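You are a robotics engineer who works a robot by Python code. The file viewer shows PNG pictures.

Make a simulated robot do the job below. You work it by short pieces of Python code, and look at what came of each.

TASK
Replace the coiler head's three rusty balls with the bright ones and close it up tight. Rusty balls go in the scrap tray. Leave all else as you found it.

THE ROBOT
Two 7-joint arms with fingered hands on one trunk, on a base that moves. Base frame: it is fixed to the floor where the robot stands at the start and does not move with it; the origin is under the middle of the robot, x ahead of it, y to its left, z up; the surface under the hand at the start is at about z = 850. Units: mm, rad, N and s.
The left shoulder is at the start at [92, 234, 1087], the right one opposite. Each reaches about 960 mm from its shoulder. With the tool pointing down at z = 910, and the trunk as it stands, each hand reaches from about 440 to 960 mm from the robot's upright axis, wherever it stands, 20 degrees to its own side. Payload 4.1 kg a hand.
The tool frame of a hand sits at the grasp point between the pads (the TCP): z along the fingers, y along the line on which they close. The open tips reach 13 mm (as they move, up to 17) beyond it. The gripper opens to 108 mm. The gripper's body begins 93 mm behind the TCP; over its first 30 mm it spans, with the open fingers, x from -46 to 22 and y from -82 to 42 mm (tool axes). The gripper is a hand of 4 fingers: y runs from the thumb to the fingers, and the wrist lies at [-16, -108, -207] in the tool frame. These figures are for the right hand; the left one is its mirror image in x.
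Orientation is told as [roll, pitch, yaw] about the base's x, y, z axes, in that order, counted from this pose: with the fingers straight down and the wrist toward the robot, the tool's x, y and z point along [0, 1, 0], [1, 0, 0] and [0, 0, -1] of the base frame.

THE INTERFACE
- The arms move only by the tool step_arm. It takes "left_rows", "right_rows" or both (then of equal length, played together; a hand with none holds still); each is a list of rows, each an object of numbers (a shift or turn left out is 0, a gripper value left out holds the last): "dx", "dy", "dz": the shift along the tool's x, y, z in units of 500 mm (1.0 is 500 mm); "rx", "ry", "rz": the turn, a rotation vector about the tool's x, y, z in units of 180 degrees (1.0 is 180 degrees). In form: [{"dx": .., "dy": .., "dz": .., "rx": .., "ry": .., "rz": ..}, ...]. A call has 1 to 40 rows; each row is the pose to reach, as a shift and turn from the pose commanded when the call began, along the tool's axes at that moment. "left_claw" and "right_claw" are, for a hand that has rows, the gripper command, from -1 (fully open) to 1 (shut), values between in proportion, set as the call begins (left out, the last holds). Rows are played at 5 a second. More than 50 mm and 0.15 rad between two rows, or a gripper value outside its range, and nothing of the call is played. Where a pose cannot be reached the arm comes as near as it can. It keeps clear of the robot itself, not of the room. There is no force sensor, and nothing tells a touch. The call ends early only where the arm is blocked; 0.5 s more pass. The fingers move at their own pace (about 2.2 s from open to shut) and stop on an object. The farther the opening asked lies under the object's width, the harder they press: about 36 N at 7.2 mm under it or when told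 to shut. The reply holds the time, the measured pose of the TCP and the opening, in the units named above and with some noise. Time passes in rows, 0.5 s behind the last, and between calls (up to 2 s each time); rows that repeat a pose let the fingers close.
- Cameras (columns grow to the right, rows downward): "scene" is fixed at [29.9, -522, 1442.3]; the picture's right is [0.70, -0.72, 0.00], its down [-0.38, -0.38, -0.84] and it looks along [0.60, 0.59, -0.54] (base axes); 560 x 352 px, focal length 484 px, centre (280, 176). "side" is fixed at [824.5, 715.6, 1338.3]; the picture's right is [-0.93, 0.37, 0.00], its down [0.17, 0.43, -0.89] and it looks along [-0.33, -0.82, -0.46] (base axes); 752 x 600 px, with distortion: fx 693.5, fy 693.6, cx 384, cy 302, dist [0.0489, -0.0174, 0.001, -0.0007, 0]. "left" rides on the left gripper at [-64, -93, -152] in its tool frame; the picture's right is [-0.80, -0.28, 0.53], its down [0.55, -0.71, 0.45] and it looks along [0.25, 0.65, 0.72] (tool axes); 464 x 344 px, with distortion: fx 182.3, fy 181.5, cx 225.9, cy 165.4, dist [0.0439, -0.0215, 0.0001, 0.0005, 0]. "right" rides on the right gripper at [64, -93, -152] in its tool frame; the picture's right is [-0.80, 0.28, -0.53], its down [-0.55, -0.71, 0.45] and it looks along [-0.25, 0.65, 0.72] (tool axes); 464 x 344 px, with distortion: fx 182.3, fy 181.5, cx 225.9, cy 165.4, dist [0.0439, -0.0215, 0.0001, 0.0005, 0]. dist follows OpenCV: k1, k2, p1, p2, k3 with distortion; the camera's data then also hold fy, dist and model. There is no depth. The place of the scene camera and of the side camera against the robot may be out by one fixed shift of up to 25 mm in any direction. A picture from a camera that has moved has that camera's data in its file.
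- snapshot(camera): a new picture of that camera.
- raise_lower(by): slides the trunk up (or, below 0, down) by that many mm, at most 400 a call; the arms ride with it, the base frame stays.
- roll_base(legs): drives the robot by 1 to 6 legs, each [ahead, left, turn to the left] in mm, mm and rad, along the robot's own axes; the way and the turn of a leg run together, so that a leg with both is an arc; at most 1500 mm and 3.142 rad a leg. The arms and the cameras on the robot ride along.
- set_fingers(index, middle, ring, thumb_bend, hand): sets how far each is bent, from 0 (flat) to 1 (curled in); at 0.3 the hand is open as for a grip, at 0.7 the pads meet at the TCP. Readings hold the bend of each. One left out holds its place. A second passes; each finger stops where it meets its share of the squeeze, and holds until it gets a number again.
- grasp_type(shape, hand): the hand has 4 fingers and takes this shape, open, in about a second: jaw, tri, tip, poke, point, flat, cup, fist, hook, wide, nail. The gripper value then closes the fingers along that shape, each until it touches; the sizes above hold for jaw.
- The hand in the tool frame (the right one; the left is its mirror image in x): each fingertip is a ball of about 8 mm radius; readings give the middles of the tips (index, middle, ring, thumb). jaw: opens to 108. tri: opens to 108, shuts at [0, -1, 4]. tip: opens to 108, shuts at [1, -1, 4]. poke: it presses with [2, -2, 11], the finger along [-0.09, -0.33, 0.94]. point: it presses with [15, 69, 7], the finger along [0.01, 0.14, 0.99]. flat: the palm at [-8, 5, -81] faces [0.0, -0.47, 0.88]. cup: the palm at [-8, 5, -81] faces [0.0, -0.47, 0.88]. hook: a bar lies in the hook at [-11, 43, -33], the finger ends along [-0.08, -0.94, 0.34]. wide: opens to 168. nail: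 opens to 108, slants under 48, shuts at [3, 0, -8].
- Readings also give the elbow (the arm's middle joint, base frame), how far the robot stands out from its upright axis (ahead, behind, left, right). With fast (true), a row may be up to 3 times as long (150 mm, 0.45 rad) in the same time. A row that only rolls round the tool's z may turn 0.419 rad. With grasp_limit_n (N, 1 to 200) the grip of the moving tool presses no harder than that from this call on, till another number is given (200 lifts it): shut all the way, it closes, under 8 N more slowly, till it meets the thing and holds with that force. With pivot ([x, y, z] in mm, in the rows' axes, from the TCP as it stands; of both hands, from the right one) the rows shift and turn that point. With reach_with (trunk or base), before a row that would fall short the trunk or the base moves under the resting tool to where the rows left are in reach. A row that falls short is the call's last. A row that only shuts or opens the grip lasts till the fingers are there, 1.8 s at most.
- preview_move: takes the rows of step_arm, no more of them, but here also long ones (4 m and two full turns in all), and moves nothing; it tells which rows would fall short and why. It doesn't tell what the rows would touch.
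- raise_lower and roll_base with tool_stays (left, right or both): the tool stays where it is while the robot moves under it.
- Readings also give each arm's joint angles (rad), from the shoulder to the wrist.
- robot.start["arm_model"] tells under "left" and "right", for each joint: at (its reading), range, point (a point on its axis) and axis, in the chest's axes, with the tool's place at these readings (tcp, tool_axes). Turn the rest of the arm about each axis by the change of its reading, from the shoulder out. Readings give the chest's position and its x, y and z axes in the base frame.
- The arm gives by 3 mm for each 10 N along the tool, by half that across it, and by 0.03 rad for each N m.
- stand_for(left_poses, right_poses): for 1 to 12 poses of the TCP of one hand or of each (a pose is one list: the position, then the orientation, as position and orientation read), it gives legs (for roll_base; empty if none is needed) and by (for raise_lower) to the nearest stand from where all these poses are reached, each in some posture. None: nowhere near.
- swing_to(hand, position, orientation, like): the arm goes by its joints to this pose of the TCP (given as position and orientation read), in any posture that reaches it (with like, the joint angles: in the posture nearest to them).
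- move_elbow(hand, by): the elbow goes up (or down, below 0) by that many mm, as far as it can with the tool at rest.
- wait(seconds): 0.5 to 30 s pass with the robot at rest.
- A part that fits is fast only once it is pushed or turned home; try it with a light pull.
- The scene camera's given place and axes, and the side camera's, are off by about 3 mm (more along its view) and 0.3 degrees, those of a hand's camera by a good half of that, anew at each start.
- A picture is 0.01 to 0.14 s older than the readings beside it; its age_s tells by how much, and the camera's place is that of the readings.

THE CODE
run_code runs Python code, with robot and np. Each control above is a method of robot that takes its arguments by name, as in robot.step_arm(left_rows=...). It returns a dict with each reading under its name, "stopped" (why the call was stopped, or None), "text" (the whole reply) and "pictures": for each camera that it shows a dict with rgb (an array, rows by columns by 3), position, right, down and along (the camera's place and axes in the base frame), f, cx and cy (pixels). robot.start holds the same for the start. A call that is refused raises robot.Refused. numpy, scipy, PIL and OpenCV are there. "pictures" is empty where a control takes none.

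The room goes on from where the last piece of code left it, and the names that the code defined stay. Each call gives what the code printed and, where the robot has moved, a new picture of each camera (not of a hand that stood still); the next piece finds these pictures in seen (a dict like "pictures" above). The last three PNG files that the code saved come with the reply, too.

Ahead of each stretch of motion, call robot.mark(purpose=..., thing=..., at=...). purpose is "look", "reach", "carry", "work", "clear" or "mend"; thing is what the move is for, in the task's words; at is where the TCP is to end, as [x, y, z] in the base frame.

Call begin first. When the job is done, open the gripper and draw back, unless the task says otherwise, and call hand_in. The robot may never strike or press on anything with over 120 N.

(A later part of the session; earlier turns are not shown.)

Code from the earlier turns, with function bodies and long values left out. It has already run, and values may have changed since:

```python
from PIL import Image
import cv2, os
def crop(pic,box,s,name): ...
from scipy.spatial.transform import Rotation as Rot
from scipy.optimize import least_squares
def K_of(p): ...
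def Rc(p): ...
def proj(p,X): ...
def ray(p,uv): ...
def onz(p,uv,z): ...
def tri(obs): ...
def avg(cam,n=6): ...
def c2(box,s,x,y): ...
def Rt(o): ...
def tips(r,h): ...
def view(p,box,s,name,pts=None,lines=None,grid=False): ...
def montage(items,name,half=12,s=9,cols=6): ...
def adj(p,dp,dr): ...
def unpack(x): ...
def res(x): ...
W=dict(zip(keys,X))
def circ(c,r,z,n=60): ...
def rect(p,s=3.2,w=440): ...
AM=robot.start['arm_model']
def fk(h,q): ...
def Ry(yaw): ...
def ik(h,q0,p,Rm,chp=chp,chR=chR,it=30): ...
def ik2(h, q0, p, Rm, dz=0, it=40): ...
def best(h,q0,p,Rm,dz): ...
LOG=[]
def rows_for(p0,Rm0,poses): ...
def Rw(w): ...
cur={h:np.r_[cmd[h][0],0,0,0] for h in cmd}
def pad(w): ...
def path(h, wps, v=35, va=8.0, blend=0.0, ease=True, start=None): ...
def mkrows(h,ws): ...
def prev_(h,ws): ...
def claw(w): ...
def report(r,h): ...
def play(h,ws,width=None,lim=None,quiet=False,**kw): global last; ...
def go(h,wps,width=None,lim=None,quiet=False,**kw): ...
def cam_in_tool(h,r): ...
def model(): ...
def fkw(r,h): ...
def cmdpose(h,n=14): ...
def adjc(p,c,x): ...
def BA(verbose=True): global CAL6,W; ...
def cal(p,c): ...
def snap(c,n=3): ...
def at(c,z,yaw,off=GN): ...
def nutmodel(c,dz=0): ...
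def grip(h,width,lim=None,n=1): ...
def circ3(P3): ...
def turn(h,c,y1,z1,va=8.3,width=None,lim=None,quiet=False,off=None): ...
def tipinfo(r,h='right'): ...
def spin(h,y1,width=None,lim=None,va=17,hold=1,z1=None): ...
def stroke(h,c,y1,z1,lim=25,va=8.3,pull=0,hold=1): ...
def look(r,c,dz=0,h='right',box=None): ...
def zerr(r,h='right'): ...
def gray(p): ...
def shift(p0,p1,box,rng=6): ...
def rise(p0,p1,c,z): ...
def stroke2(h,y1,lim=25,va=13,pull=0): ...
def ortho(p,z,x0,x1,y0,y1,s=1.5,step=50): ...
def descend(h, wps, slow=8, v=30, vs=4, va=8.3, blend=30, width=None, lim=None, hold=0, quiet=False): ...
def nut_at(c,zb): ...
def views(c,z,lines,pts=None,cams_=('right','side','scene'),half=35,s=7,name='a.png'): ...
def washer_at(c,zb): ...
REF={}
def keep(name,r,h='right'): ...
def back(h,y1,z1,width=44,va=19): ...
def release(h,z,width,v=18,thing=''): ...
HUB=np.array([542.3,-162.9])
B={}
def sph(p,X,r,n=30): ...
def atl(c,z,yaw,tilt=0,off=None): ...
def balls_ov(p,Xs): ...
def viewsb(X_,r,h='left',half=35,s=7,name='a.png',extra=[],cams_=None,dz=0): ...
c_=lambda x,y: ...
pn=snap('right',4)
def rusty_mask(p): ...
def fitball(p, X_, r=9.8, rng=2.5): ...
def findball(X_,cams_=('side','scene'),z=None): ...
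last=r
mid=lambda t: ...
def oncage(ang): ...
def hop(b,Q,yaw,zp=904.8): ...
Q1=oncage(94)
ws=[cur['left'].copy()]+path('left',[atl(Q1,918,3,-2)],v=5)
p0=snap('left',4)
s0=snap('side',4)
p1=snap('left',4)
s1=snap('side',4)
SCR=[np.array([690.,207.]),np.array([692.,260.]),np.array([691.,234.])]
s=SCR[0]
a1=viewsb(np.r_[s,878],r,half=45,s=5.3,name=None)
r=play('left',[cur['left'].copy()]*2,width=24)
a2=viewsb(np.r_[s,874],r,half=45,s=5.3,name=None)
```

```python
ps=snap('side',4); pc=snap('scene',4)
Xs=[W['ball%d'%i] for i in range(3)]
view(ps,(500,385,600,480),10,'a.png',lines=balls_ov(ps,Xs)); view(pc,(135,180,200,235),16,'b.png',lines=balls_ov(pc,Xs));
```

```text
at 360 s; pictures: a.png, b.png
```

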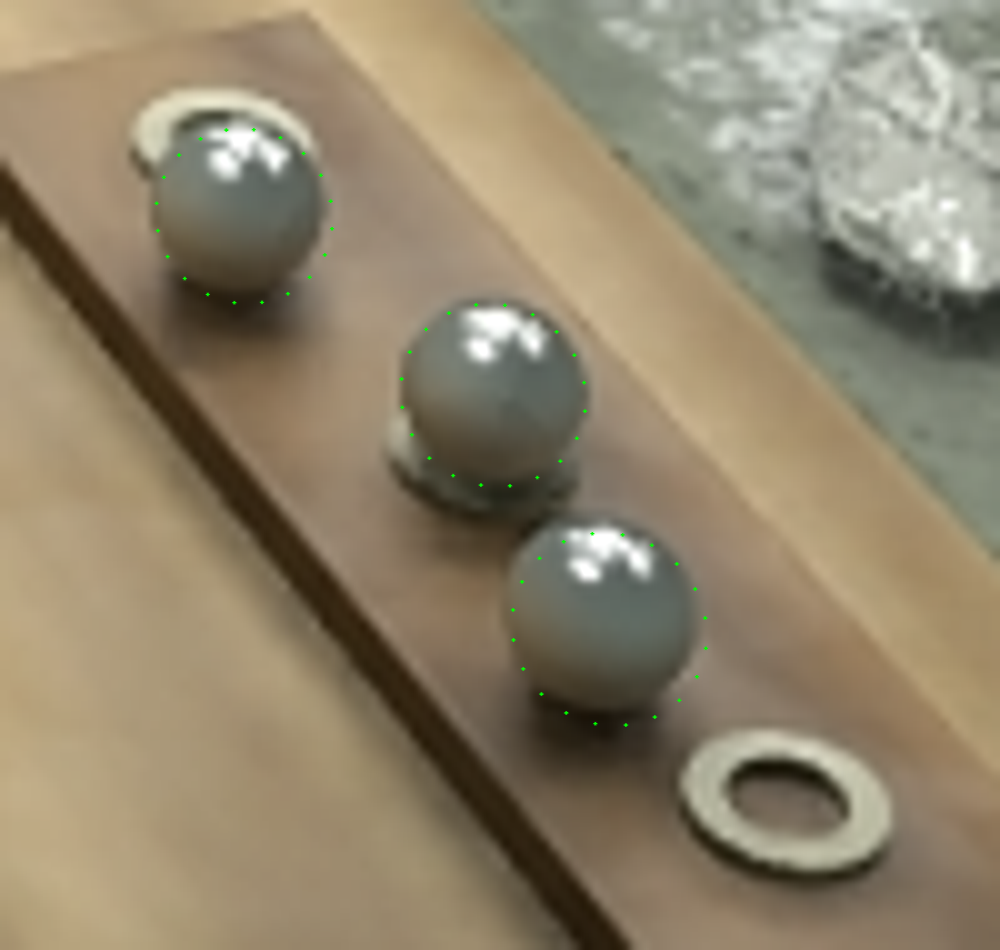

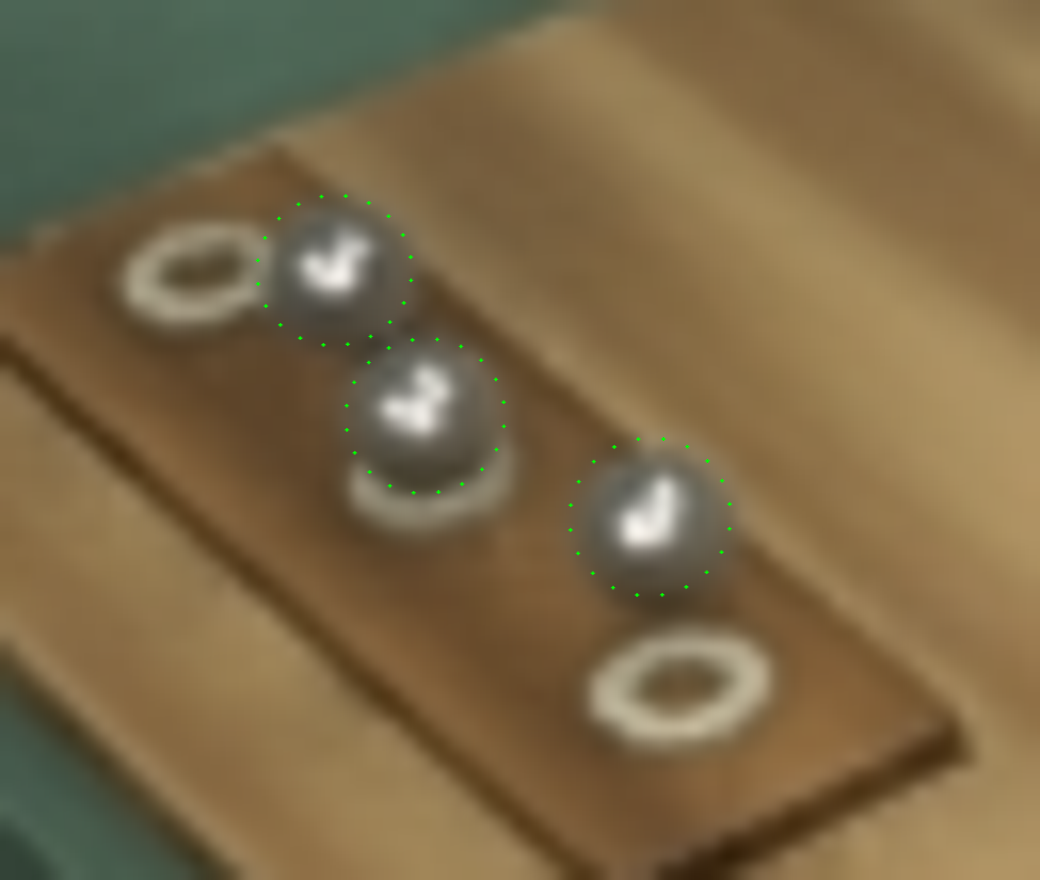

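```python
NBALL=[np.array([436.1,185.0,881.3]),np.array([428.9,225.3,881.4]),np.array([439.0,260.3,880.9])]
b=NBALL[0]
robot.mark(purpose='clear',thing='first rusty ball',at=[689.,206.,930.])
w=cur['left'].copy(); w[2]=915
ws1=path('left',[w],v=16,ease=False)
ws2=path('left',[np.r_[w[:2],945,0,-2],atl(b,945,15,-2),atl(b,908,15,-2)],v=36,blend=30,start=w)
t=prev_('left',ws1+ws2+[atl(b,883,15,-2)]); print(t); assert 'every row' in t
play('left',ws1,quiet=True)
robot.mark(purpose='reach',thing='first bright ball',at=[436.,185.,884.])
r=play('left',ws2,width=30); print(r['left_fingertips'],r['left_joint angles'])
viewsb(b,r,half=40,s=6,dz=10,extra=NBALL[1:]);
pn=snap('right',2); print(shift(REF['pl_aside']['hand'],pn,(190,180,228,228),4))
```

```text
left hand would fall short: row 9, 10, 11, 12, 13, 14, 15 (row 9: joint 4 at its end (1 is at the shoulder); short by 7.0 mm and 0.0 rad; another posture of the arm reaches the last pose; with reach_with the robot looks for a place from which the rows are in reach)
Traceback (most recent call last):
  File "code69", line 8, in <module>
    t=prev_('left',ws1+ws2+[atl(b,883,15,-2)]); print(t); assert 'every row' in t
                                                                 ^^^^^^^^^^^^^^^^
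AssertionError
at 360 s; pictures: scene, side
```

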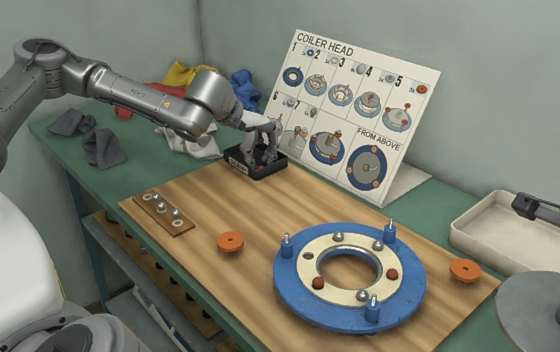

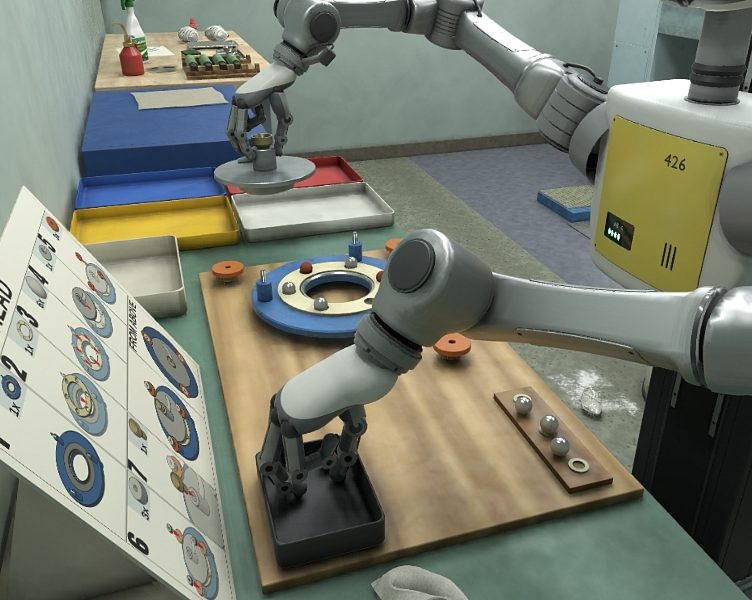

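```python
for i,b in enumerate(NBALL):
    ok=[]
    for yaw in (-50,-40,-30,10,20,25,30,35,40,50,60,110):
        ws=path('left',[np.r_[cur['left'][:2],945,0,-2],atl(b,935,yaw,-2),atl(b,883,yaw,-2)],v=45,blend=30)
        if 'every row' in prev_('left',ws): ok.append(yaw)
    print(i,ok)
```

```text
0 [110]
1 []
2 []
at 364 s; pictures: scene, side
```

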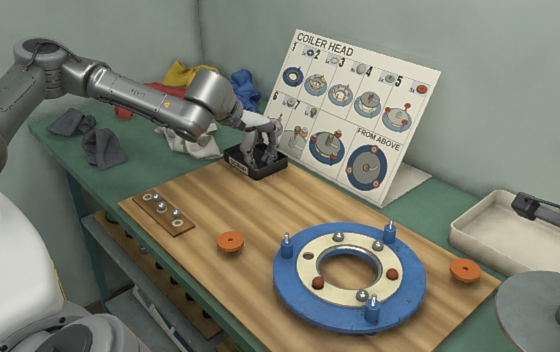

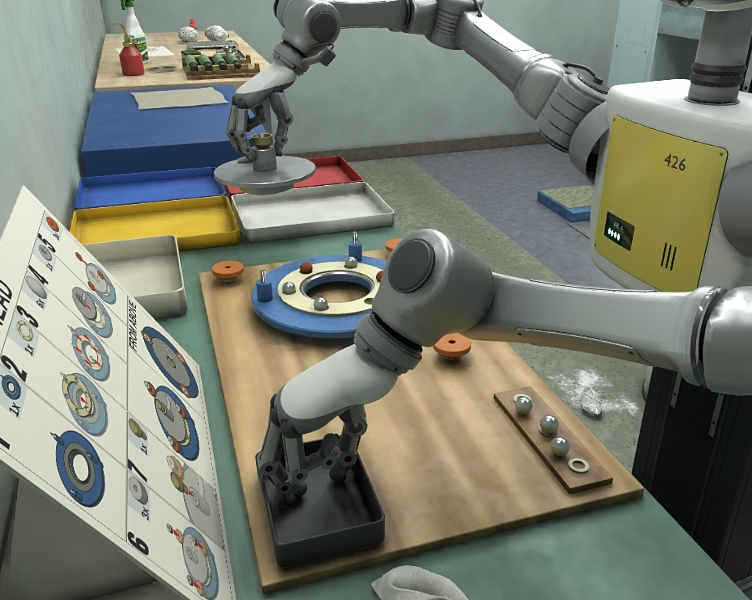

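```python
for i,yaw in ((1,0),(1,40),(1,70),(1,110),(2,0),(2,40),(2,110),(0,-30),(0,0),(0,60)):
    b=NBALL[i]
    ws=path('left',[np.r_[cur['left'][:2],945,0,-2],atl(b,935,yaw,-2),atl(b,883,yaw,-2)],v=45,blend=30)
    print(i,yaw,len(ws),prev_('left',ws)[:260])
poses=[list(map(float,np.r_[b[:2],z,0,0,0])) for b in NBALL for z in(883,945)]+[[571,-229,905,0,0,-0.3],[690,230,883,0,0,0],[473,-155,905,0,0,0]]
print(robot.stand_for(left_poses=poses)['text'])
```

```text
1 0 10 left hand would fall short: row 6, 7, 8, 9, 10 (row 6: joint 4 at its end (1 is at the shoulder); short by 30.0 mm and 0.0 rad; the last pose is in reach with the trunk moved by -50.0 mm; with reach_with the robot looks for a place from which the rows are in r
1 40 10 left hand would fall short: row 6, 7, 8, 9, 10 (row 6: joint 4, 6 at its end (1 is at the shoulder); short by 21.0 mm and 0.052 rad; another posture of the arm reaches the last pose; with reach_with the robot looks for a place from which the rows are in reach)
1 70 13 left hand would fall short: row 9, 10, 11, 12, 13 (row 9: joint 4, 6 at its end (1 is at the shoulder); short by 28.0 mm and 0.122 rad; another posture of the arm reaches the last pose; with reach_with the robot looks for a place from which the rows are in rea
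1 110 18 left hand would fall short: row 17, 18 (row 17: joint 3, 7 at its end (1 is at the shoulder); short by 6.0 mm and 0.0 rad; another posture of the arm reaches the last pose; with reach_with the robot looks for a place from which the rows are in reach)
2 0 10 left hand would fall short: row 6, 7, 8, 9, 10 (row 6: joint 4, 6 at its end (1 is at the shoulder); short by 11.0 mm and 0.0 rad; another posture of the arm reaches the last pose; with reach_with the robot looks for a place from which the rows are in reach)
2 40 10 left hand would fall short: row 6, 7, 8, 9, 10 (row 6: joint 4, 6 at its end (1 is at the shoulder); short by 15.0 mm and 0.035 rad; another posture of the arm reaches the last pose; with reach_with the robot looks for a place from which the rows are in reach)
2 110 18 left hand would fall short: row 16, 17, 18 (row 16: joint 3, 7 at its end (1 is at the shoulder); short by 5.0 mm and 0.017 rad; another posture of the arm reaches the last pose; with reach_with the robot looks for a place from which the rows are in reach)
0 -30 10 left hand would fall short: row 7, 8, 9, 10 (row 7: joint 4, 6 at its end (1 is at the shoulder); short by 45.0 mm and 0.087 rad; another posture of the arm reaches the last pose; with reach_with the robot looks for a place from which the rows are in reach)
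0 0 10 left hand would fall short: row 6, 7, 8, 9, 10 (row 6: joint 3, 4 at its end (1 is at the shoulder); short by 11.0 mm and 0.017 rad; another posture of the arm reaches the last pose; with reach_with the robot looks for a place from which the rows are in reach)
0 60 12 left hand would fall short: row 8, 9, 10, 11, 12 (row 8: joint 4, 6 at its end (1 is at the shoulder); short by 17.0 mm and 0.07 rad; another posture of the arm reaches the last pose; with reach_with the robot looks for a place from which the rows are in reach
legs: []
by: 0.0
at 364 s; pictures: scene, side
```

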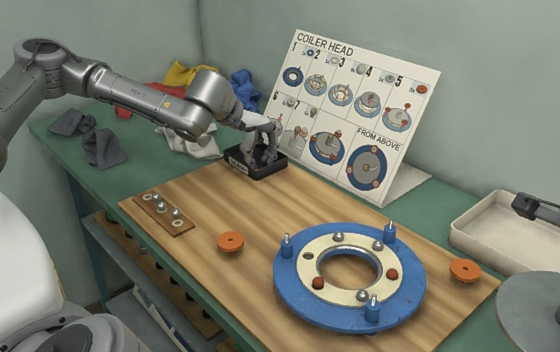

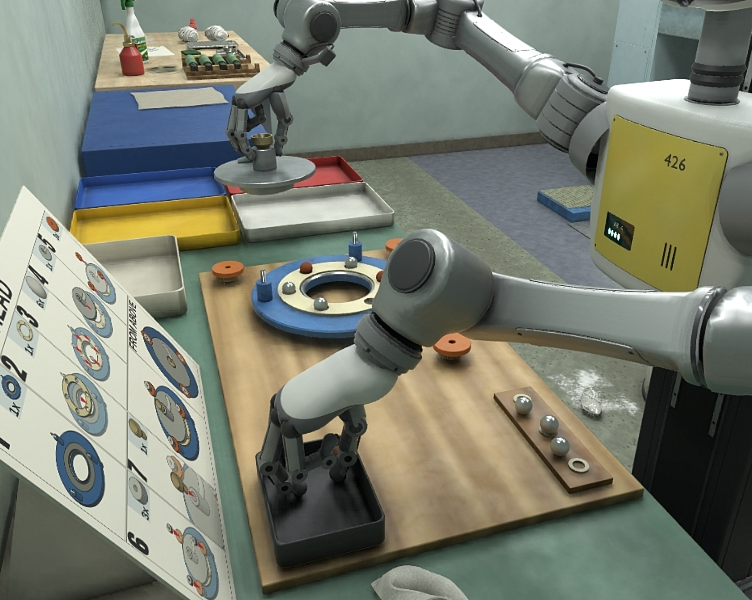

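```python
ql=np.array(last['left_joint angles']); rgL=np.array(AM['left']['range'])
for dz in(-120,-60,120,170,220):
    print('dz',dz)
    for nm,w in (('b1 883',atl(NBALL[1],883,0,-2)),('b1 925',atl(NBALL[1],925,0,-2)),('b0 883',atl(NBALL[0],883,5,-2)),('b2 883',atl(NBALL[2],883,0,-2)),('r3',atl(B['r3'],906,-10,-2)),('r2',atl(B['r2'],906,0,-2)),('scrap',atl(SCR[1],883,0,-2))):
        q,e,pts=best('left',ql,w[:3],Rw(w),dz)
        m=np.minimum(q-rgL[:,0],rgL[:,1]-q)
        print('   ',nm,q,'min margin',m.min().round(2),'joint',m.argmin()+1,'elbow',pts[3].round())
```

```text
dz -120
    b1 883 [ 1.06  1.34 -0.48  2.79  1.37 -1.78  1.59] min margin -0.28 joint 4 elbow [283. 566. 981.]
    b1 925 [ 1.21  1.4  -0.47  2.73  1.53 -1.75  1.58] min margin -0.22 joint 4 elbow [ 276.  566. 1023.]
    b0 883 [ 1.37  1.26 -0.83  2.78  1.35 -1.8   1.84] min margin -0.27 joint 4 elbow [ 329.  529. 1030.]
    b2 883 [ 0.88  1.43 -0.33  2.75  1.35 -1.69  1.45] min margin -0.23 joint 4 elbow [239. 589. 974.]
    r3 [ 2.12  0.31 -1.55  1.68  1.37 -1.27  1.73] min margin 0.71 joint 2 elbow [ 416.  144. 1162.]
    r2 [ 2.26  0.46 -1.57  2.1   1.47 -1.36  2.14] min margin 0.42 joint 4 elbow [ 383.  185. 1223.]
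    scrap [ 1.6   1.28 -1.4   1.99  1.19 -1.17  1.18] min margin 0.53 joint 4 elbow [ 331.  516. 1069.]
dz -60
    b1 883 [ 2.41  1.46 -2.56  2.81  0.69 -1.04  1.97] min margin -0.3 joint 4 elbow [ 217.  525. 1249.]
    b1 925 [ 1.    1.31 -0.5   2.81  1.29 -1.79  1.59] min margin -0.3 joint 4 elbow [ 285.  566. 1023.]
    b0 883 [ 2.46  1.19 -2.55  2.79  0.73 -1.03  2.28] min margin -0.28 joint 4 elbow [ 264.  448. 1303.]
    b2 883 [ 0.69  1.34 -0.41  2.79  1.08 -1.71  1.43] min margin -0.28 joint 4 elbow [236. 588. 975.]
    r3 [ 2.02  0.27 -1.59  1.72  1.24 -1.26  1.81] min margin 0.68 joint 2 elbow [ 435.  142. 1184.]
    r2 [ 2.16  0.4  -1.63  2.14  1.33 -1.37  2.25] min margin 0.37 joint 4 elbow [ 408.  172. 1246.]
    scrap [ 1.44  1.25 -1.36  2.01  1.05 -1.14  1.24] min margin 0.5 joint 4 elbow [ 337.  522. 1089.]
dz 120
    b1 883 [ 1.43  1.27 -2.24  2.65  0.05 -1.3   2.13] min margin -0.14 joint 4 elbow [ 322.  539. 1245.]
    b1 925 [ 1.7   1.3  -2.42  2.71  0.12 -1.24  2.19] min margin -0.2 joint 4 elbow [ 318.  527. 1309.]
    b0 883 [ 1.39  1.1  -2.1   2.66  0.21 -1.5   2.23] min margin -0.14 joint 4 elbow [ 370.  499. 1217.]
    b2 883 [ 1.38  1.41 -2.19  2.61  0.04 -1.17  2.02] min margin -0.1 joint 4 elbow [ 277.  567. 1251.]
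    r3 [ 1.61  0.13 -1.66  1.65  0.83 -1.33  1.89] min margin 0.54 joint 2 elbow [ 464.  138. 1195.]
    r2 [ 1.73  0.22 -1.77  2.08  0.9  -1.52  2.37] min margin 0.43 joint 4 elbow [ 467.  155. 1247.]
    scrap [ 1.    1.08 -1.25  1.91  0.64 -1.07  1.29] min margin 0.6 joint 4 elbow [ 340.  519. 1129.]
dz 170
    b1 883 [ 1.07  1.24 -1.97  2.56 -0.01 -1.34  2.  ] min margin -0.05 joint 4 elbow [ 302.  554. 1212.]
    b1 925 [ 1.37  1.27 -2.2   2.64  0.04 -1.31  2.11] min margin -0.13 joint 4 elbow [ 321.  541. 1283.]
    b0 883 [ 0.12  0.51 -0.75  2.49 -0.11 -1.8   0.95] min margin 0.03 joint 4 elbow [140. 407. 899.]
    b2 883 [ 1.07  1.36 -1.96  2.52 -0.03 -1.2   1.96] min margin -0.01 joint 4 elbow [ 271.  574. 1235.]
    r3 [ 1.48  0.09 -1.66  1.58  0.71 -1.34  1.85] min margin 0.49 joint 2 elbow [ 458.  139. 1190.]
    r2 [ 1.59  0.18 -1.81  2.01  0.77 -1.55  2.34] min margin 0.46 joint 6 elbow [ 468.  158. 1238.]
    scrap [ 0.89  1.01 -1.21  1.84  0.55 -1.04  1.27] min margin 0.67 joint 4 elbow [ 333.  510. 1135.]
dz 220
    b1 883 [-0.18  0.11 -0.34  2.4  -0.15 -1.54  0.27] min margin 0.12 joint 4 elbow [ 28. 270. 908.]
    b1 925 [ 1.01  1.24 -1.91  2.54 -0.02 -1.35  1.97] min margin -0.03 joint 4 elbow [ 296.  556. 1248.]
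    b0 883 [ 0.26  0.8  -1.07  2.41 -0.08 -1.61  1.36] min margin 0.11 joint 4 elbow [ 180.  491. 1018.]
    b2 883 [ 0.71  1.28 -1.65  2.42 -0.07 -1.21  1.82] min margin 0.1 joint 4 elbow [ 239.  579. 1208.]
    r3 [ 1.33  0.05 -1.65  1.49  0.58 -1.33  1.8 ] min margin 0.45 joint 2 elbow [ 444.  140. 1183.]
    r2 [ 1.44  0.14 -1.83  1.93  0.65 -1.57  2.29] min margin 0.43 joint 6 elbow [ 461.  165. 1225.]
    scrap [ 0.78  0.93 -1.15  1.75  0.46 -1.    1.23] min margin 0.76 joint 4 elbow [ 323.  497. 1141.]
at 364 s; pictures: none, as the robot has not moved
```

```python
robot.mark(purpose='clear',thing='first rusty ball',at=[689.,206.,945.])
w=cur['left'].copy(); w[2]=945
r=go('left',[w],v=25,quiet=True)
robot.mark(purpose='reach',thing='first bright ball (step back for elbow room)',at=[436.,185.,884.])
r=robot.roll_base(legs=[[-70,0,0]]); last=r; print(r['text'])
for h in('left','right'):
    cur[h][:3]=r[h+'_position']; p_,rv=cmdpose(h,16); cur[h][:3]=p_; print(np.degrees(rv))
```

```text
t: 366.9
left_position: [620.9, 206.1, 942.8]
left_orientation: [0.0, -0.033, -0.054]
left_gripper_width: 23.3
left_shape: tri
left_bend: [0.61, 0.62, 0.95, 0.62]
left_fingertips: [[-9.1, 19.9, 4.6], [9.4, 19.2, 4.0], [26.4, -7.6, -60.3], [1.1, -20.8, 3.0]]
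left_joint angles: [1.518, 1.187, -1.417, 2.035, 1.056, -1.147, 1.288]
left_elbow: [287.4, 500.8, 1157.9]
right_position: [501.1, -480.1, 1017.2]
right_orientation: [0.0, 0.002, 0.005]
right_gripper_width: 27.1
right_shape: tri
right_bend: [0.59, 0.59, 1.0, 0.56]
right_fingertips: [[9.1, 22.8, 3.5], [-10.0, 23.3, 3.9], [-27.2, -4.4, -71.1], [-1.6, -25.0, 3.1]]
right_joint angles: [1.902, 1.82, -1.803, 1.696, -1.389, 0.974, -2.908]
right_elbow: [71.2, -590.1, 1214.7]
trunk travel left (down, up): [-572.0, 368.0]
robot x, y, heading: [-68.2, -2.2, -0.002]
stands out: [752.0, 289.0, 573.0, 665.0]
chest position: [-64.0, -1.7, 1064.5]
chest axes: [[1.0, 0.0001, -0.0055], [0.0, 1.0, 0.0019], [0.0055, -0.0019, 1.0]]
left cmd [619.17 206.74 943.78] book [620.9 206.1 942.8] rot [-0.13  0.13 -0.1 ] rms 0.25
[[ -9.06  20.     3.8 ]
 [  9.92  18.98   3.73]
 [ 27.01  -8.07 -60.16]
 [  0.96 -20.97   2.86]]
[-0.13  0.13 -0.1 ]
right cmd [ 500.35 -479.49 1017.82] book [ 501.1 -480.1 1017.2] rot [-0.05 -0.1   0.18] rms 0.28
[[  9.03  23.01   4.19]
 [-10.04  22.94   4.22]
 [-27.04  -3.92 -70.72]
 [ -1.87 -25.14   3.29]]
[-0.05 -0.1   0.18]
at 367 s; pictures: scene, right, left, side
```

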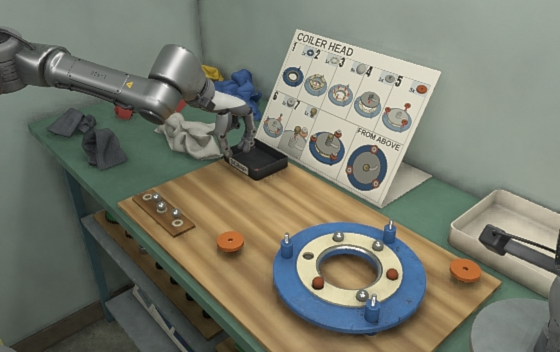

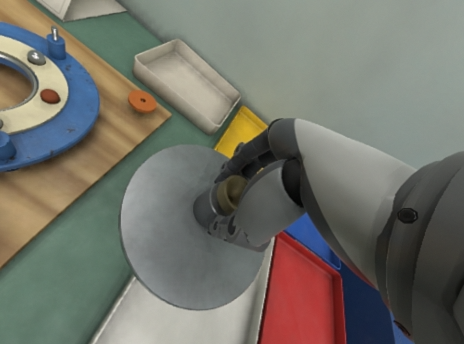

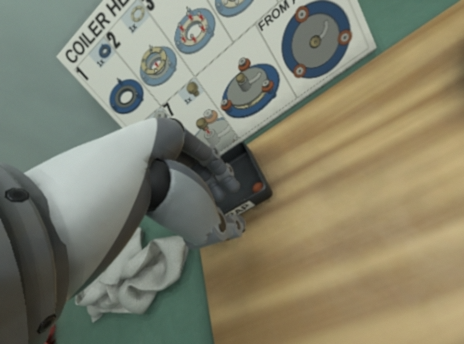

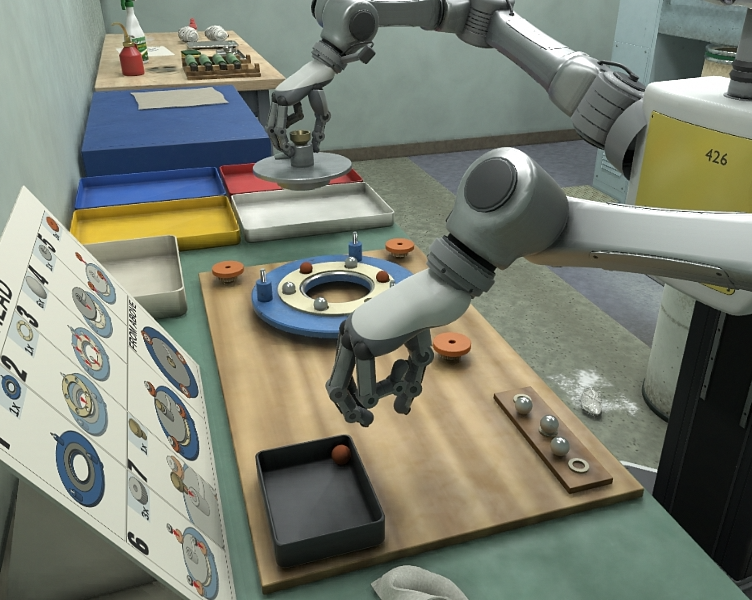

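```python
Rres={'left':np.radians([-0.13,0.13,-0.1]),'right':np.radians([-0.05,-0.1,0.18])}
def mkrows(h,ws): return rows_for(cur[h][:3],Rot.from_rotvec(Rres[h]).as_matrix()@Rw(cur[h]),[(w[:3],Rw(w)) for w in ws])
def play(h,ws,width=None,lim=None,quiet=False,**kw):
    global last
    ws=[pad(w) for w in ws]
    while ws:
        part,ws=ws[:40],ws[40:]
        a={h+'_rows':mkrows(h,part)}
        if width is not None: a[h+'_claw']=claw(width)
        if lim is not None: a['grasp_limit_n']=lim
        r=robot.step_arm(**a,**kw); last=r; cur[h]=part[-1].copy(); Rres[h]=np.zeros(3); LOG.append((h,cur[h].copy(),{k:v for k,v in r.items() if k!='pictures'}))
        if not quiet or r['stopped']: report(r,h)
        if r['stopped'] or 'short' in r['text']:
            print(r['text']); raise RuntimeError('stopped')
    return r
def sync(h,n=16):
    cur[h][:3]=last[h+'_position']; p_,rv=cmdpose(h,n); cur[h][:3]=p_; Rres[h]=rv
pn=snap('right',3); print(shift(REF['pl_aside']['hand'],pn,(190,180,228,228),4))
b=NBALL[0]
ws=path('left',[atl(b,945,3,-2),atl(b,906,3,-2)],v=36,blend=30)
t=prev_('left',ws+[atl(b,883,3,-2)]); print(t); assert 'every row' in t
r=play('left',ws,width=30); print(r['left_fingertips'],r['left_joint angles'])
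viewsb(b,r,half=40,s=6,dz=10,extra=NBALL[1:]);
```

```text
(array([0.25, 0.5 ]), 0.9765810966491699)
left hand would fall short: row 6, 7, 8, 9 (row 6: joint 4, 6 at its end (1 is at the shoulder); short by 23.0 mm and 0.017 rad; another posture of the arm reaches the last pose; with reach_with the robot looks for a place from which the rows are in reach)
Traceback (most recent call last):
  File "code74", line 22, in <module>
    t=prev_('left',ws+[atl(b,883,3,-2)]); print(t); assert 'every row' in t
                                                           ^^^^^^^^^^^^^^^^
AssertionError
at 367 s; pictures: scene, side
```

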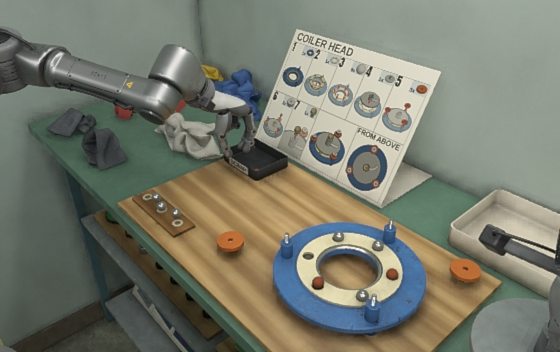

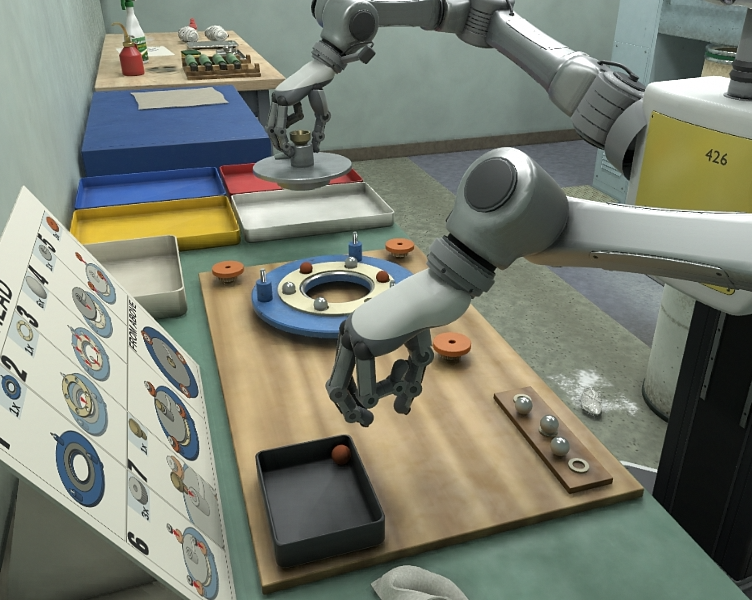

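```python
def best2(h,q0,w,dx,dz,dy=0):
    rg=np.array(AM[h]['range']); cp=np.array(last['chest position'])+[dx,dy,dz]; A=np.array(last['chest axes']).T
    pc=A.T@(w[:3]-cp); Rcn=A.T@Rw(w); mid=rg.mean(1); hw=(rg[:,1]-rg[:,0])/2
    def f(q):
        t,Rr,_=fk(h,q)
        return np.r_[(pc-t)/2,Rot.from_matrix(Rcn@Rr.T).as_rotvec()*100,((q-mid)/hw)**7,(q-q0)*.1]
    s=least_squares(f,q0,max_nfev=40); q=s.x; m=np.minimum(q-rg[:,0],rg[:,1]-q)
    return q,m.min(),m.argmin()+1,fk(h,q)[2]@A.T+cp
ql=np.array(last['left_joint angles'])
TG=(('b1 883',atl(NBALL[1],883,0,-2)),('b1 930',atl(NBALL[1],930,0,-2)),('b0 883',atl(NBALL[0],883,3,-2)),('b2 883',atl(NBALL[2],883,0,-2)),('r3',atl(B['r3'],906,-10,-2)),('scrap',atl(SCR[1],883,0,-2)))
for dx,dz in((0,0),(-50,0),(-80,0),(0,150),(0,220)):
    print('dx',dx,'dz',dz)
    for nm,w in TG:
        q,m,j,pts=best2('left',ql,w,dx,dz); print('   ',nm,q,'margin',m.round(2),'joint',j,'elbow',pts[3].round())
print('yaw scan b1 now')
for yaw in(-30,30,60,90,120):
    q,m,j,pts=best2('left',ql,atl(NBALL[1],883,yaw,-2),0,0); print('   ',yaw,q,m.round(2),j)
```

```text
dx 0 dz 0
    b1 883 [ 2.06  1.36 -2.39  2.61  0.54 -1.    2.  ] margin -0.1 joint 4 elbow [ 215.  514. 1265.]
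    b1 930 [ 0.82  1.12 -0.58  2.63  0.94 -1.81  1.38] margin -0.12 joint 4 elbow [235. 543. 992.]
    b0 883 [ 2.08  1.19 -2.34  2.59  0.61 -1.07  2.17] margin -0.08 joint 4 elbow [ 258.  467. 1282.]
    b2 883 [ 1.97  1.49 -2.29  2.58  0.58 -0.98  1.83] margin -0.06 joint 4 elbow [ 183.  547. 1239.]
    r3 [ 1.81  0.21 -1.55  1.51  1.08 -1.26  1.65] margin 0.61 joint 2 elbow [ 391.  140. 1156.]
    scrap [ 1.39  1.1  -1.42  1.75  1.   -1.02  1.16] margin 0.76 joint 4 elbow [ 308.  489. 1111.]
dx -50 dz 0
    b1 883 [ 1.82  1.36 -2.06  2.48  0.69 -1.04  1.82] margin 0.03 joint 4 elbow [ 181.  525. 1222.]
    b1 930 [ 0.95  1.19 -0.76  2.48  0.93 -1.63  1.37] margin 0.03 joint 4 elbow [ 193.  546. 1033.]
    b0 883 [ 1.07  1.12 -1.06  2.46  0.78 -1.61  1.56] margin 0.06 joint 4 elbow [ 226.  520. 1035.]
    b2 883 [ 0.73  1.17 -0.66  2.43  0.8  -1.57  1.23] margin 0.08 joint 4 elbow [159. 557. 982.]
    r3 [ 1.77  0.16 -1.52  1.31  1.09 -1.21  1.49] margin 0.56 joint 2 elbow [ 340.  128. 1136.]
    scrap [ 1.41  0.99 -1.41  1.53  1.07 -0.98  1.04] margin 0.99 joint 4 elbow [ 285.  457. 1104.]
dx -80 dz 0
    b1 883 [ 0.95  1.18 -0.92  2.39  0.8  -1.5   1.36] margin 0.13 joint 4 elbow [ 165.  543. 1024.]
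    b1 930 [ 1.17  1.28 -1.05  2.4   0.95 -1.43  1.42] margin 0.11 joint 4 elbow [ 165.  547. 1094.]
    b0 883 [ 1.24  1.16 -1.26  2.37  0.81 -1.45  1.6 ] margin 0.14 joint 4 elbow [ 203.  516. 1084.]
    b2 883 [ 0.97  1.3  -0.98  2.35  0.83 -1.36  1.33] margin 0.16 joint 4 elbow [ 140.  563. 1055.]
    r3 [ 1.76  0.12 -1.51  1.16  1.11 -1.17  1.39] margin 0.52 joint 2 elbow [ 307.  115. 1127.]
    scrap [ 1.43  0.92 -1.41  1.38  1.12 -0.95  0.95] margin 1.05 joint 6 elbow [ 271.  433. 1100.]
dx 0 dz 150
    b1 883 [ 0.29  0.81 -0.7   2.43  0.24 -1.61  1.07] margin 0.08 joint 4 elbow [130. 496. 959.]
    b1 930 [ 1.57  1.28 -2.18  2.52  0.26 -1.13  2.06] margin -0.0 joint 4 elbow [ 260.  526. 1308.]
    b0 883 [ 0.89  1.08 -1.44  2.44  0.29 -1.48  1.74] margin 0.07 joint 4 elbow [ 250.  525. 1120.]
    b2 883 [ 0.24  0.85 -0.59  2.41  0.3  -1.54  1.  ] margin 0.11 joint 4 elbow [110. 511. 966.]
    r3 [ 1.5   0.09 -1.6   1.4   0.77 -1.23  1.68] margin 0.49 joint 2 elbow [ 391.  136. 1176.]
    scrap [ 1.15  0.98 -1.44  1.63  0.72 -0.88  1.27] margin 0.89 joint 4 elbow [ 313.  478. 1169.]
dx 0 dz 220
    b1 883 [ 0.44  1.02 -1.11  2.31  0.13 -1.33  1.41] margin 0.2 joint 4 elbow [ 153.  539. 1095.]
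    b1 930 [ 0.31  0.88 -0.8   2.4   0.21 -1.52  1.15] margin 0.12 joint 4 elbow [ 129.  511. 1044.]
    b0 883 [ 0.64  0.97 -1.33  2.29  0.13 -1.43  1.62] margin 0.22 joint 4 elbow [ 212.  515. 1111.]
    b2 883 [ 0.75  1.23 -1.51  2.28  0.11 -1.13  1.7 ] margin 0.23 joint 4 elbow [ 191.  566. 1198.]
    r3 [ 1.37  0.03 -1.63  1.27  0.65 -1.18  1.66] margin 0.43 joint 2 elbow [ 375.  128. 1190.]
    scrap [ 1.04  0.89 -1.45  1.51  0.61 -0.8   1.3 ] margin 1.01 joint 4 elbow [ 312.  464. 1193.]
yaw scan b1 now
    -30 [ 1.94  1.53 -2.27  2.53  0.63 -0.6   1.32] -0.02 4
    30 [ 2.07  1.15 -2.26  2.62  0.89 -1.34  2.48] -0.11 4
    60 [ 1.95  1.04 -1.96  2.51  1.36 -1.62  2.84] 0.0 4
    90 [ 2.37  0.64 -2.42  2.29  1.92 -1.15  3.05] -0.04 7
    120 [ 2.41  0.45 -2.55  2.04  2.47 -1.12  3.02] -0.02 7
at 367 s; pictures: none, as the robot has not moved
```

```python
ps=snap('side',2); print('drum foot',onz(ps,(668,415),0).round())
pr_=REF['wC_down']['hand']; print('drums',[onz(pr_,uv,0).round() for uv in((80,76),(150,98),(190,105))])
assert max(onz(pr_,uv,0)[0] for uv in((80,76),(150,98),(190,105)))<-600
r=robot.roll_base(legs=[[-100,0,0]]); last=r; print(r['robot x, y, heading'],r['stopped'])
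for h in('left','right'): sync(h)
b=NBALL[0]
ws=path('left',[atl(b,944,3,-2),atl(b,906,3,-2)],v=30,blend=30)
t=prev_('left',ws+[atl(b,883,3,-2)]); print(t); assert 'every row' in t
r=play('left',ws,width=30); print(r['left_fingertips'],r['left_joint angles'])
viewsb(b,r,half=40,s=6,dz=10,extra=NBALL[1:]);
```

```text
drum foot [-692. -613.    0.]
drums [array([-693., -509.,    0.]), array([-663., -112.,    0.]), array([-702.,  205.,    0.])]
[-168.7, -2.5, -0.002] None
left cmd [518.47 205.62 944.  ] book [520.8 206.7 943.4] rot [-0.07  0.09 -0.21] rms 0.27
[[ -9.    20.11   3.98]
 [  9.85  19.02   3.9 ]
 [ 26.98  -8.05 -59.88]
 [  1.1  -21.08   2.96]]
right cmd [ 398.31 -480.62 1017.47] book [ 398.8 -480.5 1016.8] rot [-0.08 -0.08  0.1 ] rms 0.27
[[  8.92  21.97   3.94]
 [-10.07  22.95   3.78]
 [-27.01  -4.04 -71.13]
 [ -1.92 -24.93   2.86]]
every row is in reach
t=370.3 left cmd [435. 184. 906.   3.  -2.   0.] err [ 0.1 -1.5  1.1] rot [-0.06  0.05  0.26] w=27.5 stop=None
[[-8.8, 21.8, 4.3], [10.0, 22.3, 3.7], [26.4, -7.6, -60.3], [1.3, -23.4, 3.1]] [1.459, 1.206, -1.449, 2.325, 0.888, -1.33, 1.639]
at 370 s; pictures: scene, right, left, side, a.png
```

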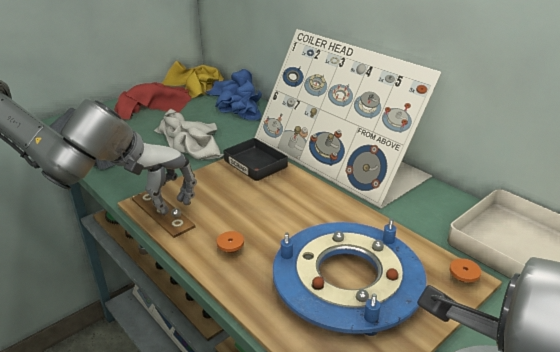

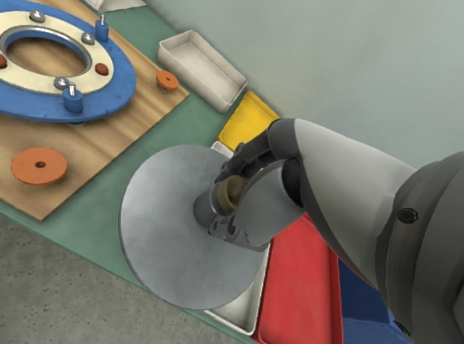

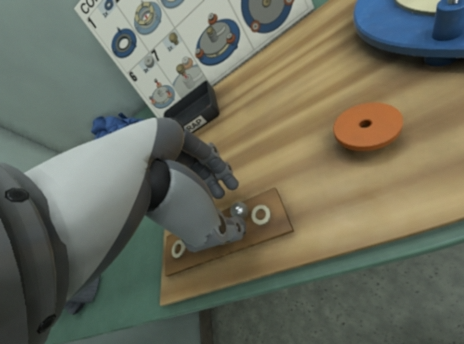

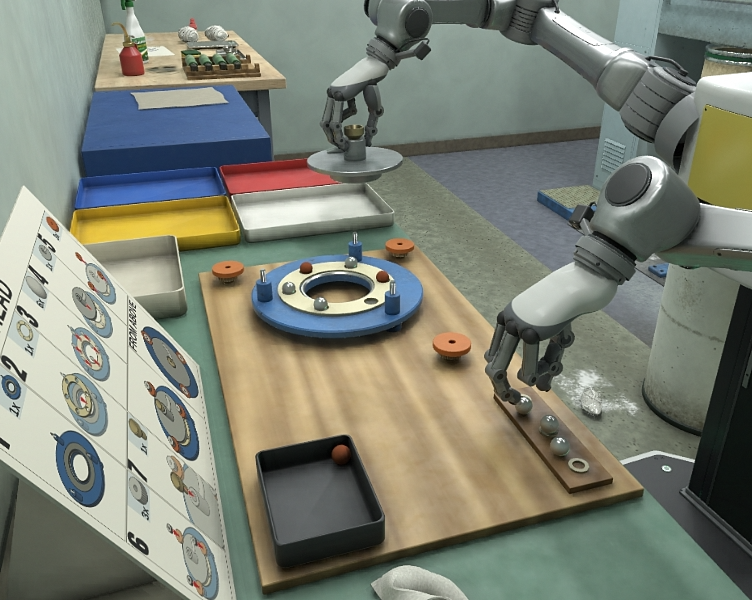

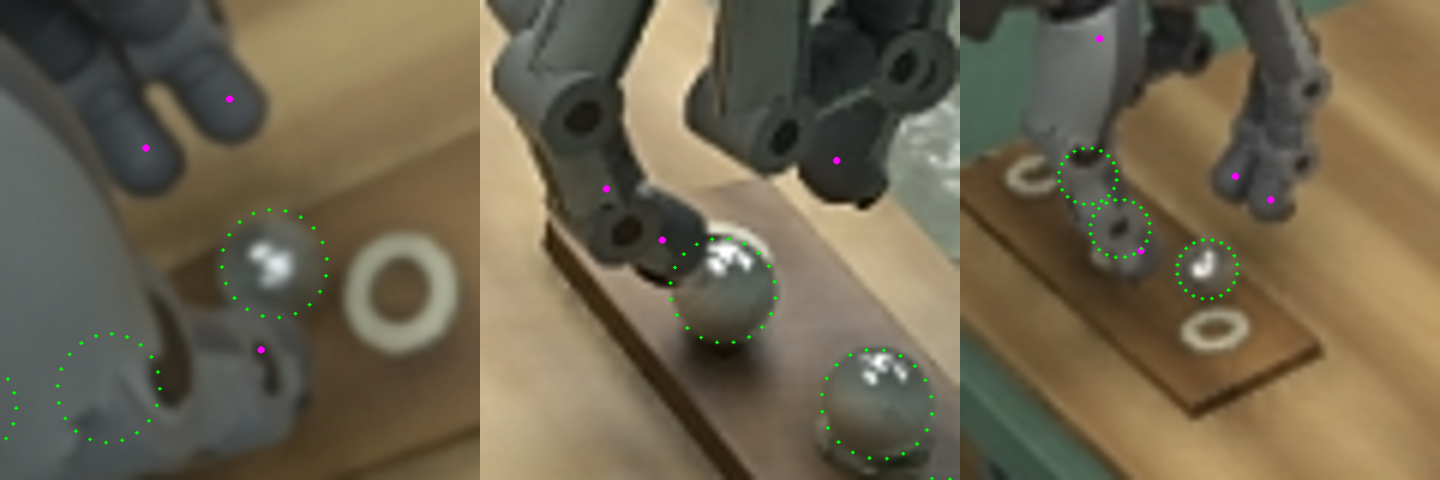

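```python
r=go('left',[atl(b,884.0,3,-2)],v=9)
r=grip('left',0,lim=5); tipinfo(r,'left')
a1=viewsb(b,r,half=28,s=8.5,name=None)
robot.mark(purpose='carry',thing='first bright ball',at=[514.,-97.,907.])
ws=[cur['left'].copy()]+path('left',[atl(b,897,3,-2)],v=5)
r=play('left',ws,width=8,lim=8); tipinfo(r,'left')
a2=viewsb(b+[0,0,13],r,half=28,s=8.5,name=None)
Image.fromarray(np.vstack([a1,a2])).save('a.png')
```

```text
t=371.6 left cmd [435.59 184.37 884.     3.    -2.     0.  ] err [0.71 0.23 0.9 ] rot [-0.06  0.11  0.21] w=27.5 stop=None
t=373.1 left cmd [435.59 184.37 884.     3.    -2.     0.  ] err [0.71 0.33 1.  ] rot [-0.06  0.11  0.21] w=13.4 stop=None
   tips [[-10.1, 13.8, 4.7], [10.1, 16.3, 3.8], [-0.4, -15.1, 2.8]] axis tool [1.66 1.67] world (array([437.99, 186.43]), np.float64(16.90494826129171))
t=374.8 left cmd [435. 184. 897.   3.  -2.   0.] err [ 0.9  0.4 -0.5] rot [-0.06  0.11  0.21] w=12.3 stop=None
   tips [[-10.1, 13.8, 4.7], [10.1, 16.3, 3.8], [-0.4, -15.1, 2.8]] axis tool [1.66 1.67] world (array([437.59, 186.13]), np.float64(16.90494826129246))
at 375 s; pictures: scene, left, side, a.png
```

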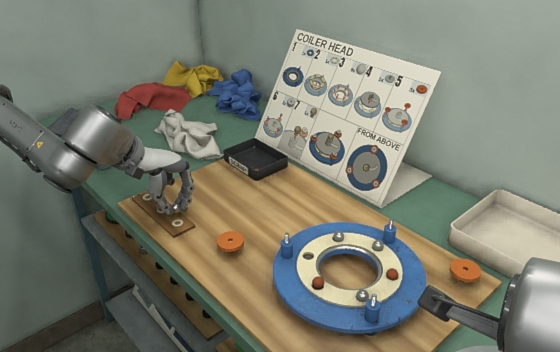

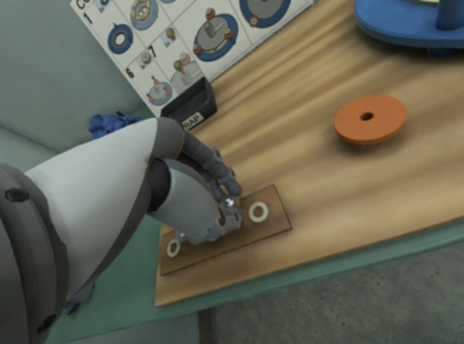

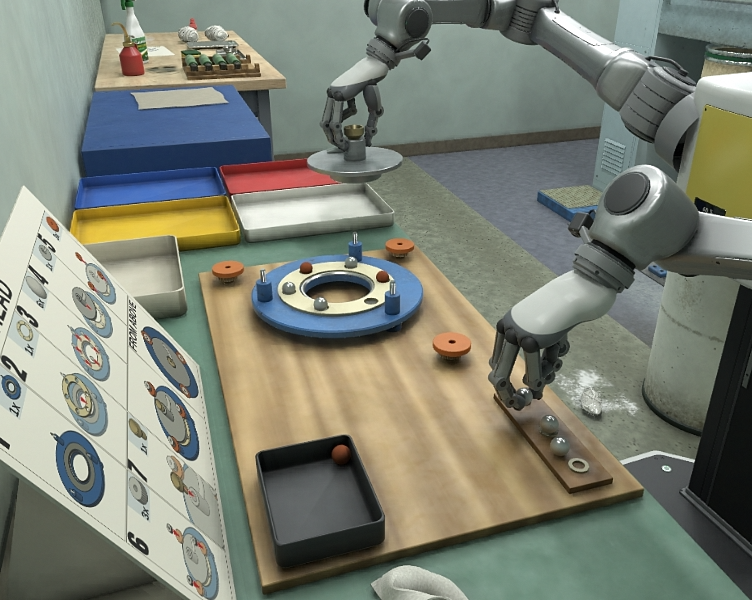

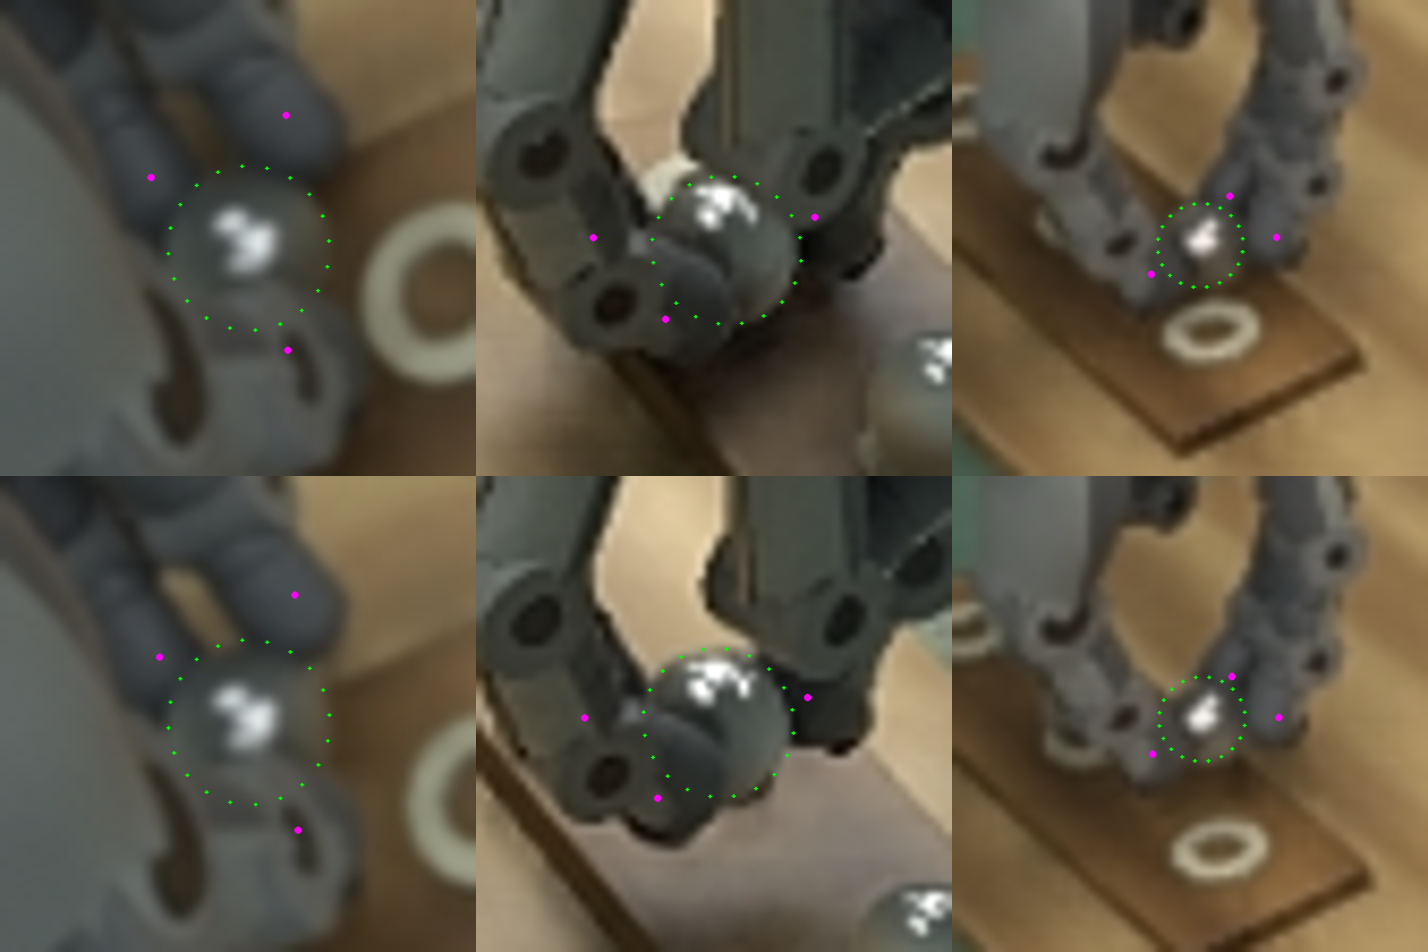

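```python
def darkblob(p,X_,rad=11,thr=0.62):
    g=cv2.resize(gray(p),None,fx=4,fy=4,interpolation=cv2.INTER_CUBIC)
    ring=(proj(p,circ(X_,rad+5,X_[2],40))+.5)*4-.5
    m=np.zeros(g.shape,np.uint8); cv2.fillPoly(m,[ring.round().astype(np.int32)],1)
    bg=np.percentile(g[m>0],85); d=((g<bg*thr)&(m>0)).astype(np.uint8)
    cs,_=cv2.findContours(d,cv2.RETR_EXTERNAL,cv2.CHAIN_APPROX_NONE); c=cv2.convexHull(max(cs,key=cv2.contourArea)); M=cv2.moments(c)
    return (np.array([M['m10'],M['m01']])/M['m00']+.5)/4-.5
def pocket(X_,cams_=('side','scene')):
    o=[]
    for k in cams_:
        p=snap(k); o.append((p,darkblob(p,np.r_[X_[:2],894])))
    X1,res_=tri(o); print('pocket',X1,res_,[onz(p,uv,894) for p,uv in o])
    ims=[view(p,(int(uv[0])-16,int(uv[1])-16,int(uv[0])+16,int(uv[1])+16),12,None,lines=[circ(X1,10.5,X1[2],24)]) for p,uv in o]
    Image.fromarray(np.hstack(ims)).save('b.png'); return X1
PK1=pocket(B['r1'])
print(np.linalg.norm(PK1[:2]-HUB),np.degrees(np.arctan2(*(PK1[:2]-HUB)[::-1])))
```

```text
pocket [513.61 -97.57 893.78] [0. 0.] [array([513.78, -97.22, 894.  ]), array([513.38, -97.73, 894.  ])]
71.34777451904252 113.71094379958059
at 375 s; pictures: b.png
```

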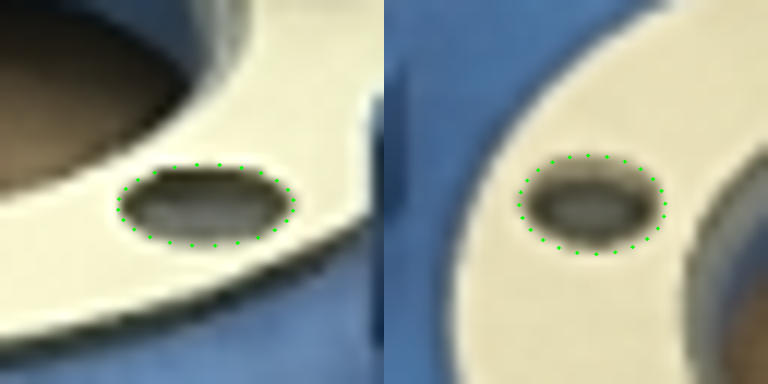

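```python
GH=np.array([1.0,0.3])
r=descend('left',[np.r_[cur['left'][:2],965,3,-2],atl(PK1,968,3,-2,GH),atl(PK1,907.6,3,-2,GH)],v=32,blend=32,slow=9,vs=4)
tipinfo(r,'left')
viewsb(np.r_[PK1[:2],905.5],r,half=28,s=8.5);
```

```text
t=378.7 left cmd [513.12 -98.6  907.6    3.    -2.     0.  ] err [-0.12  0.4  -0.1 ] rot [-0.06  0.05  0.21] w=11.9 stop=None
   tips [[-10.9, 13.5, 4.5], [8.5, 14.3, 3.7], [-0.4, -15.1, 2.8]] axis tool [-0.67  1.03] world (array([514.18, -98.83]), np.float64(16.142797677582116))
at 379 s; pictures: scene, left, side, a.png
```

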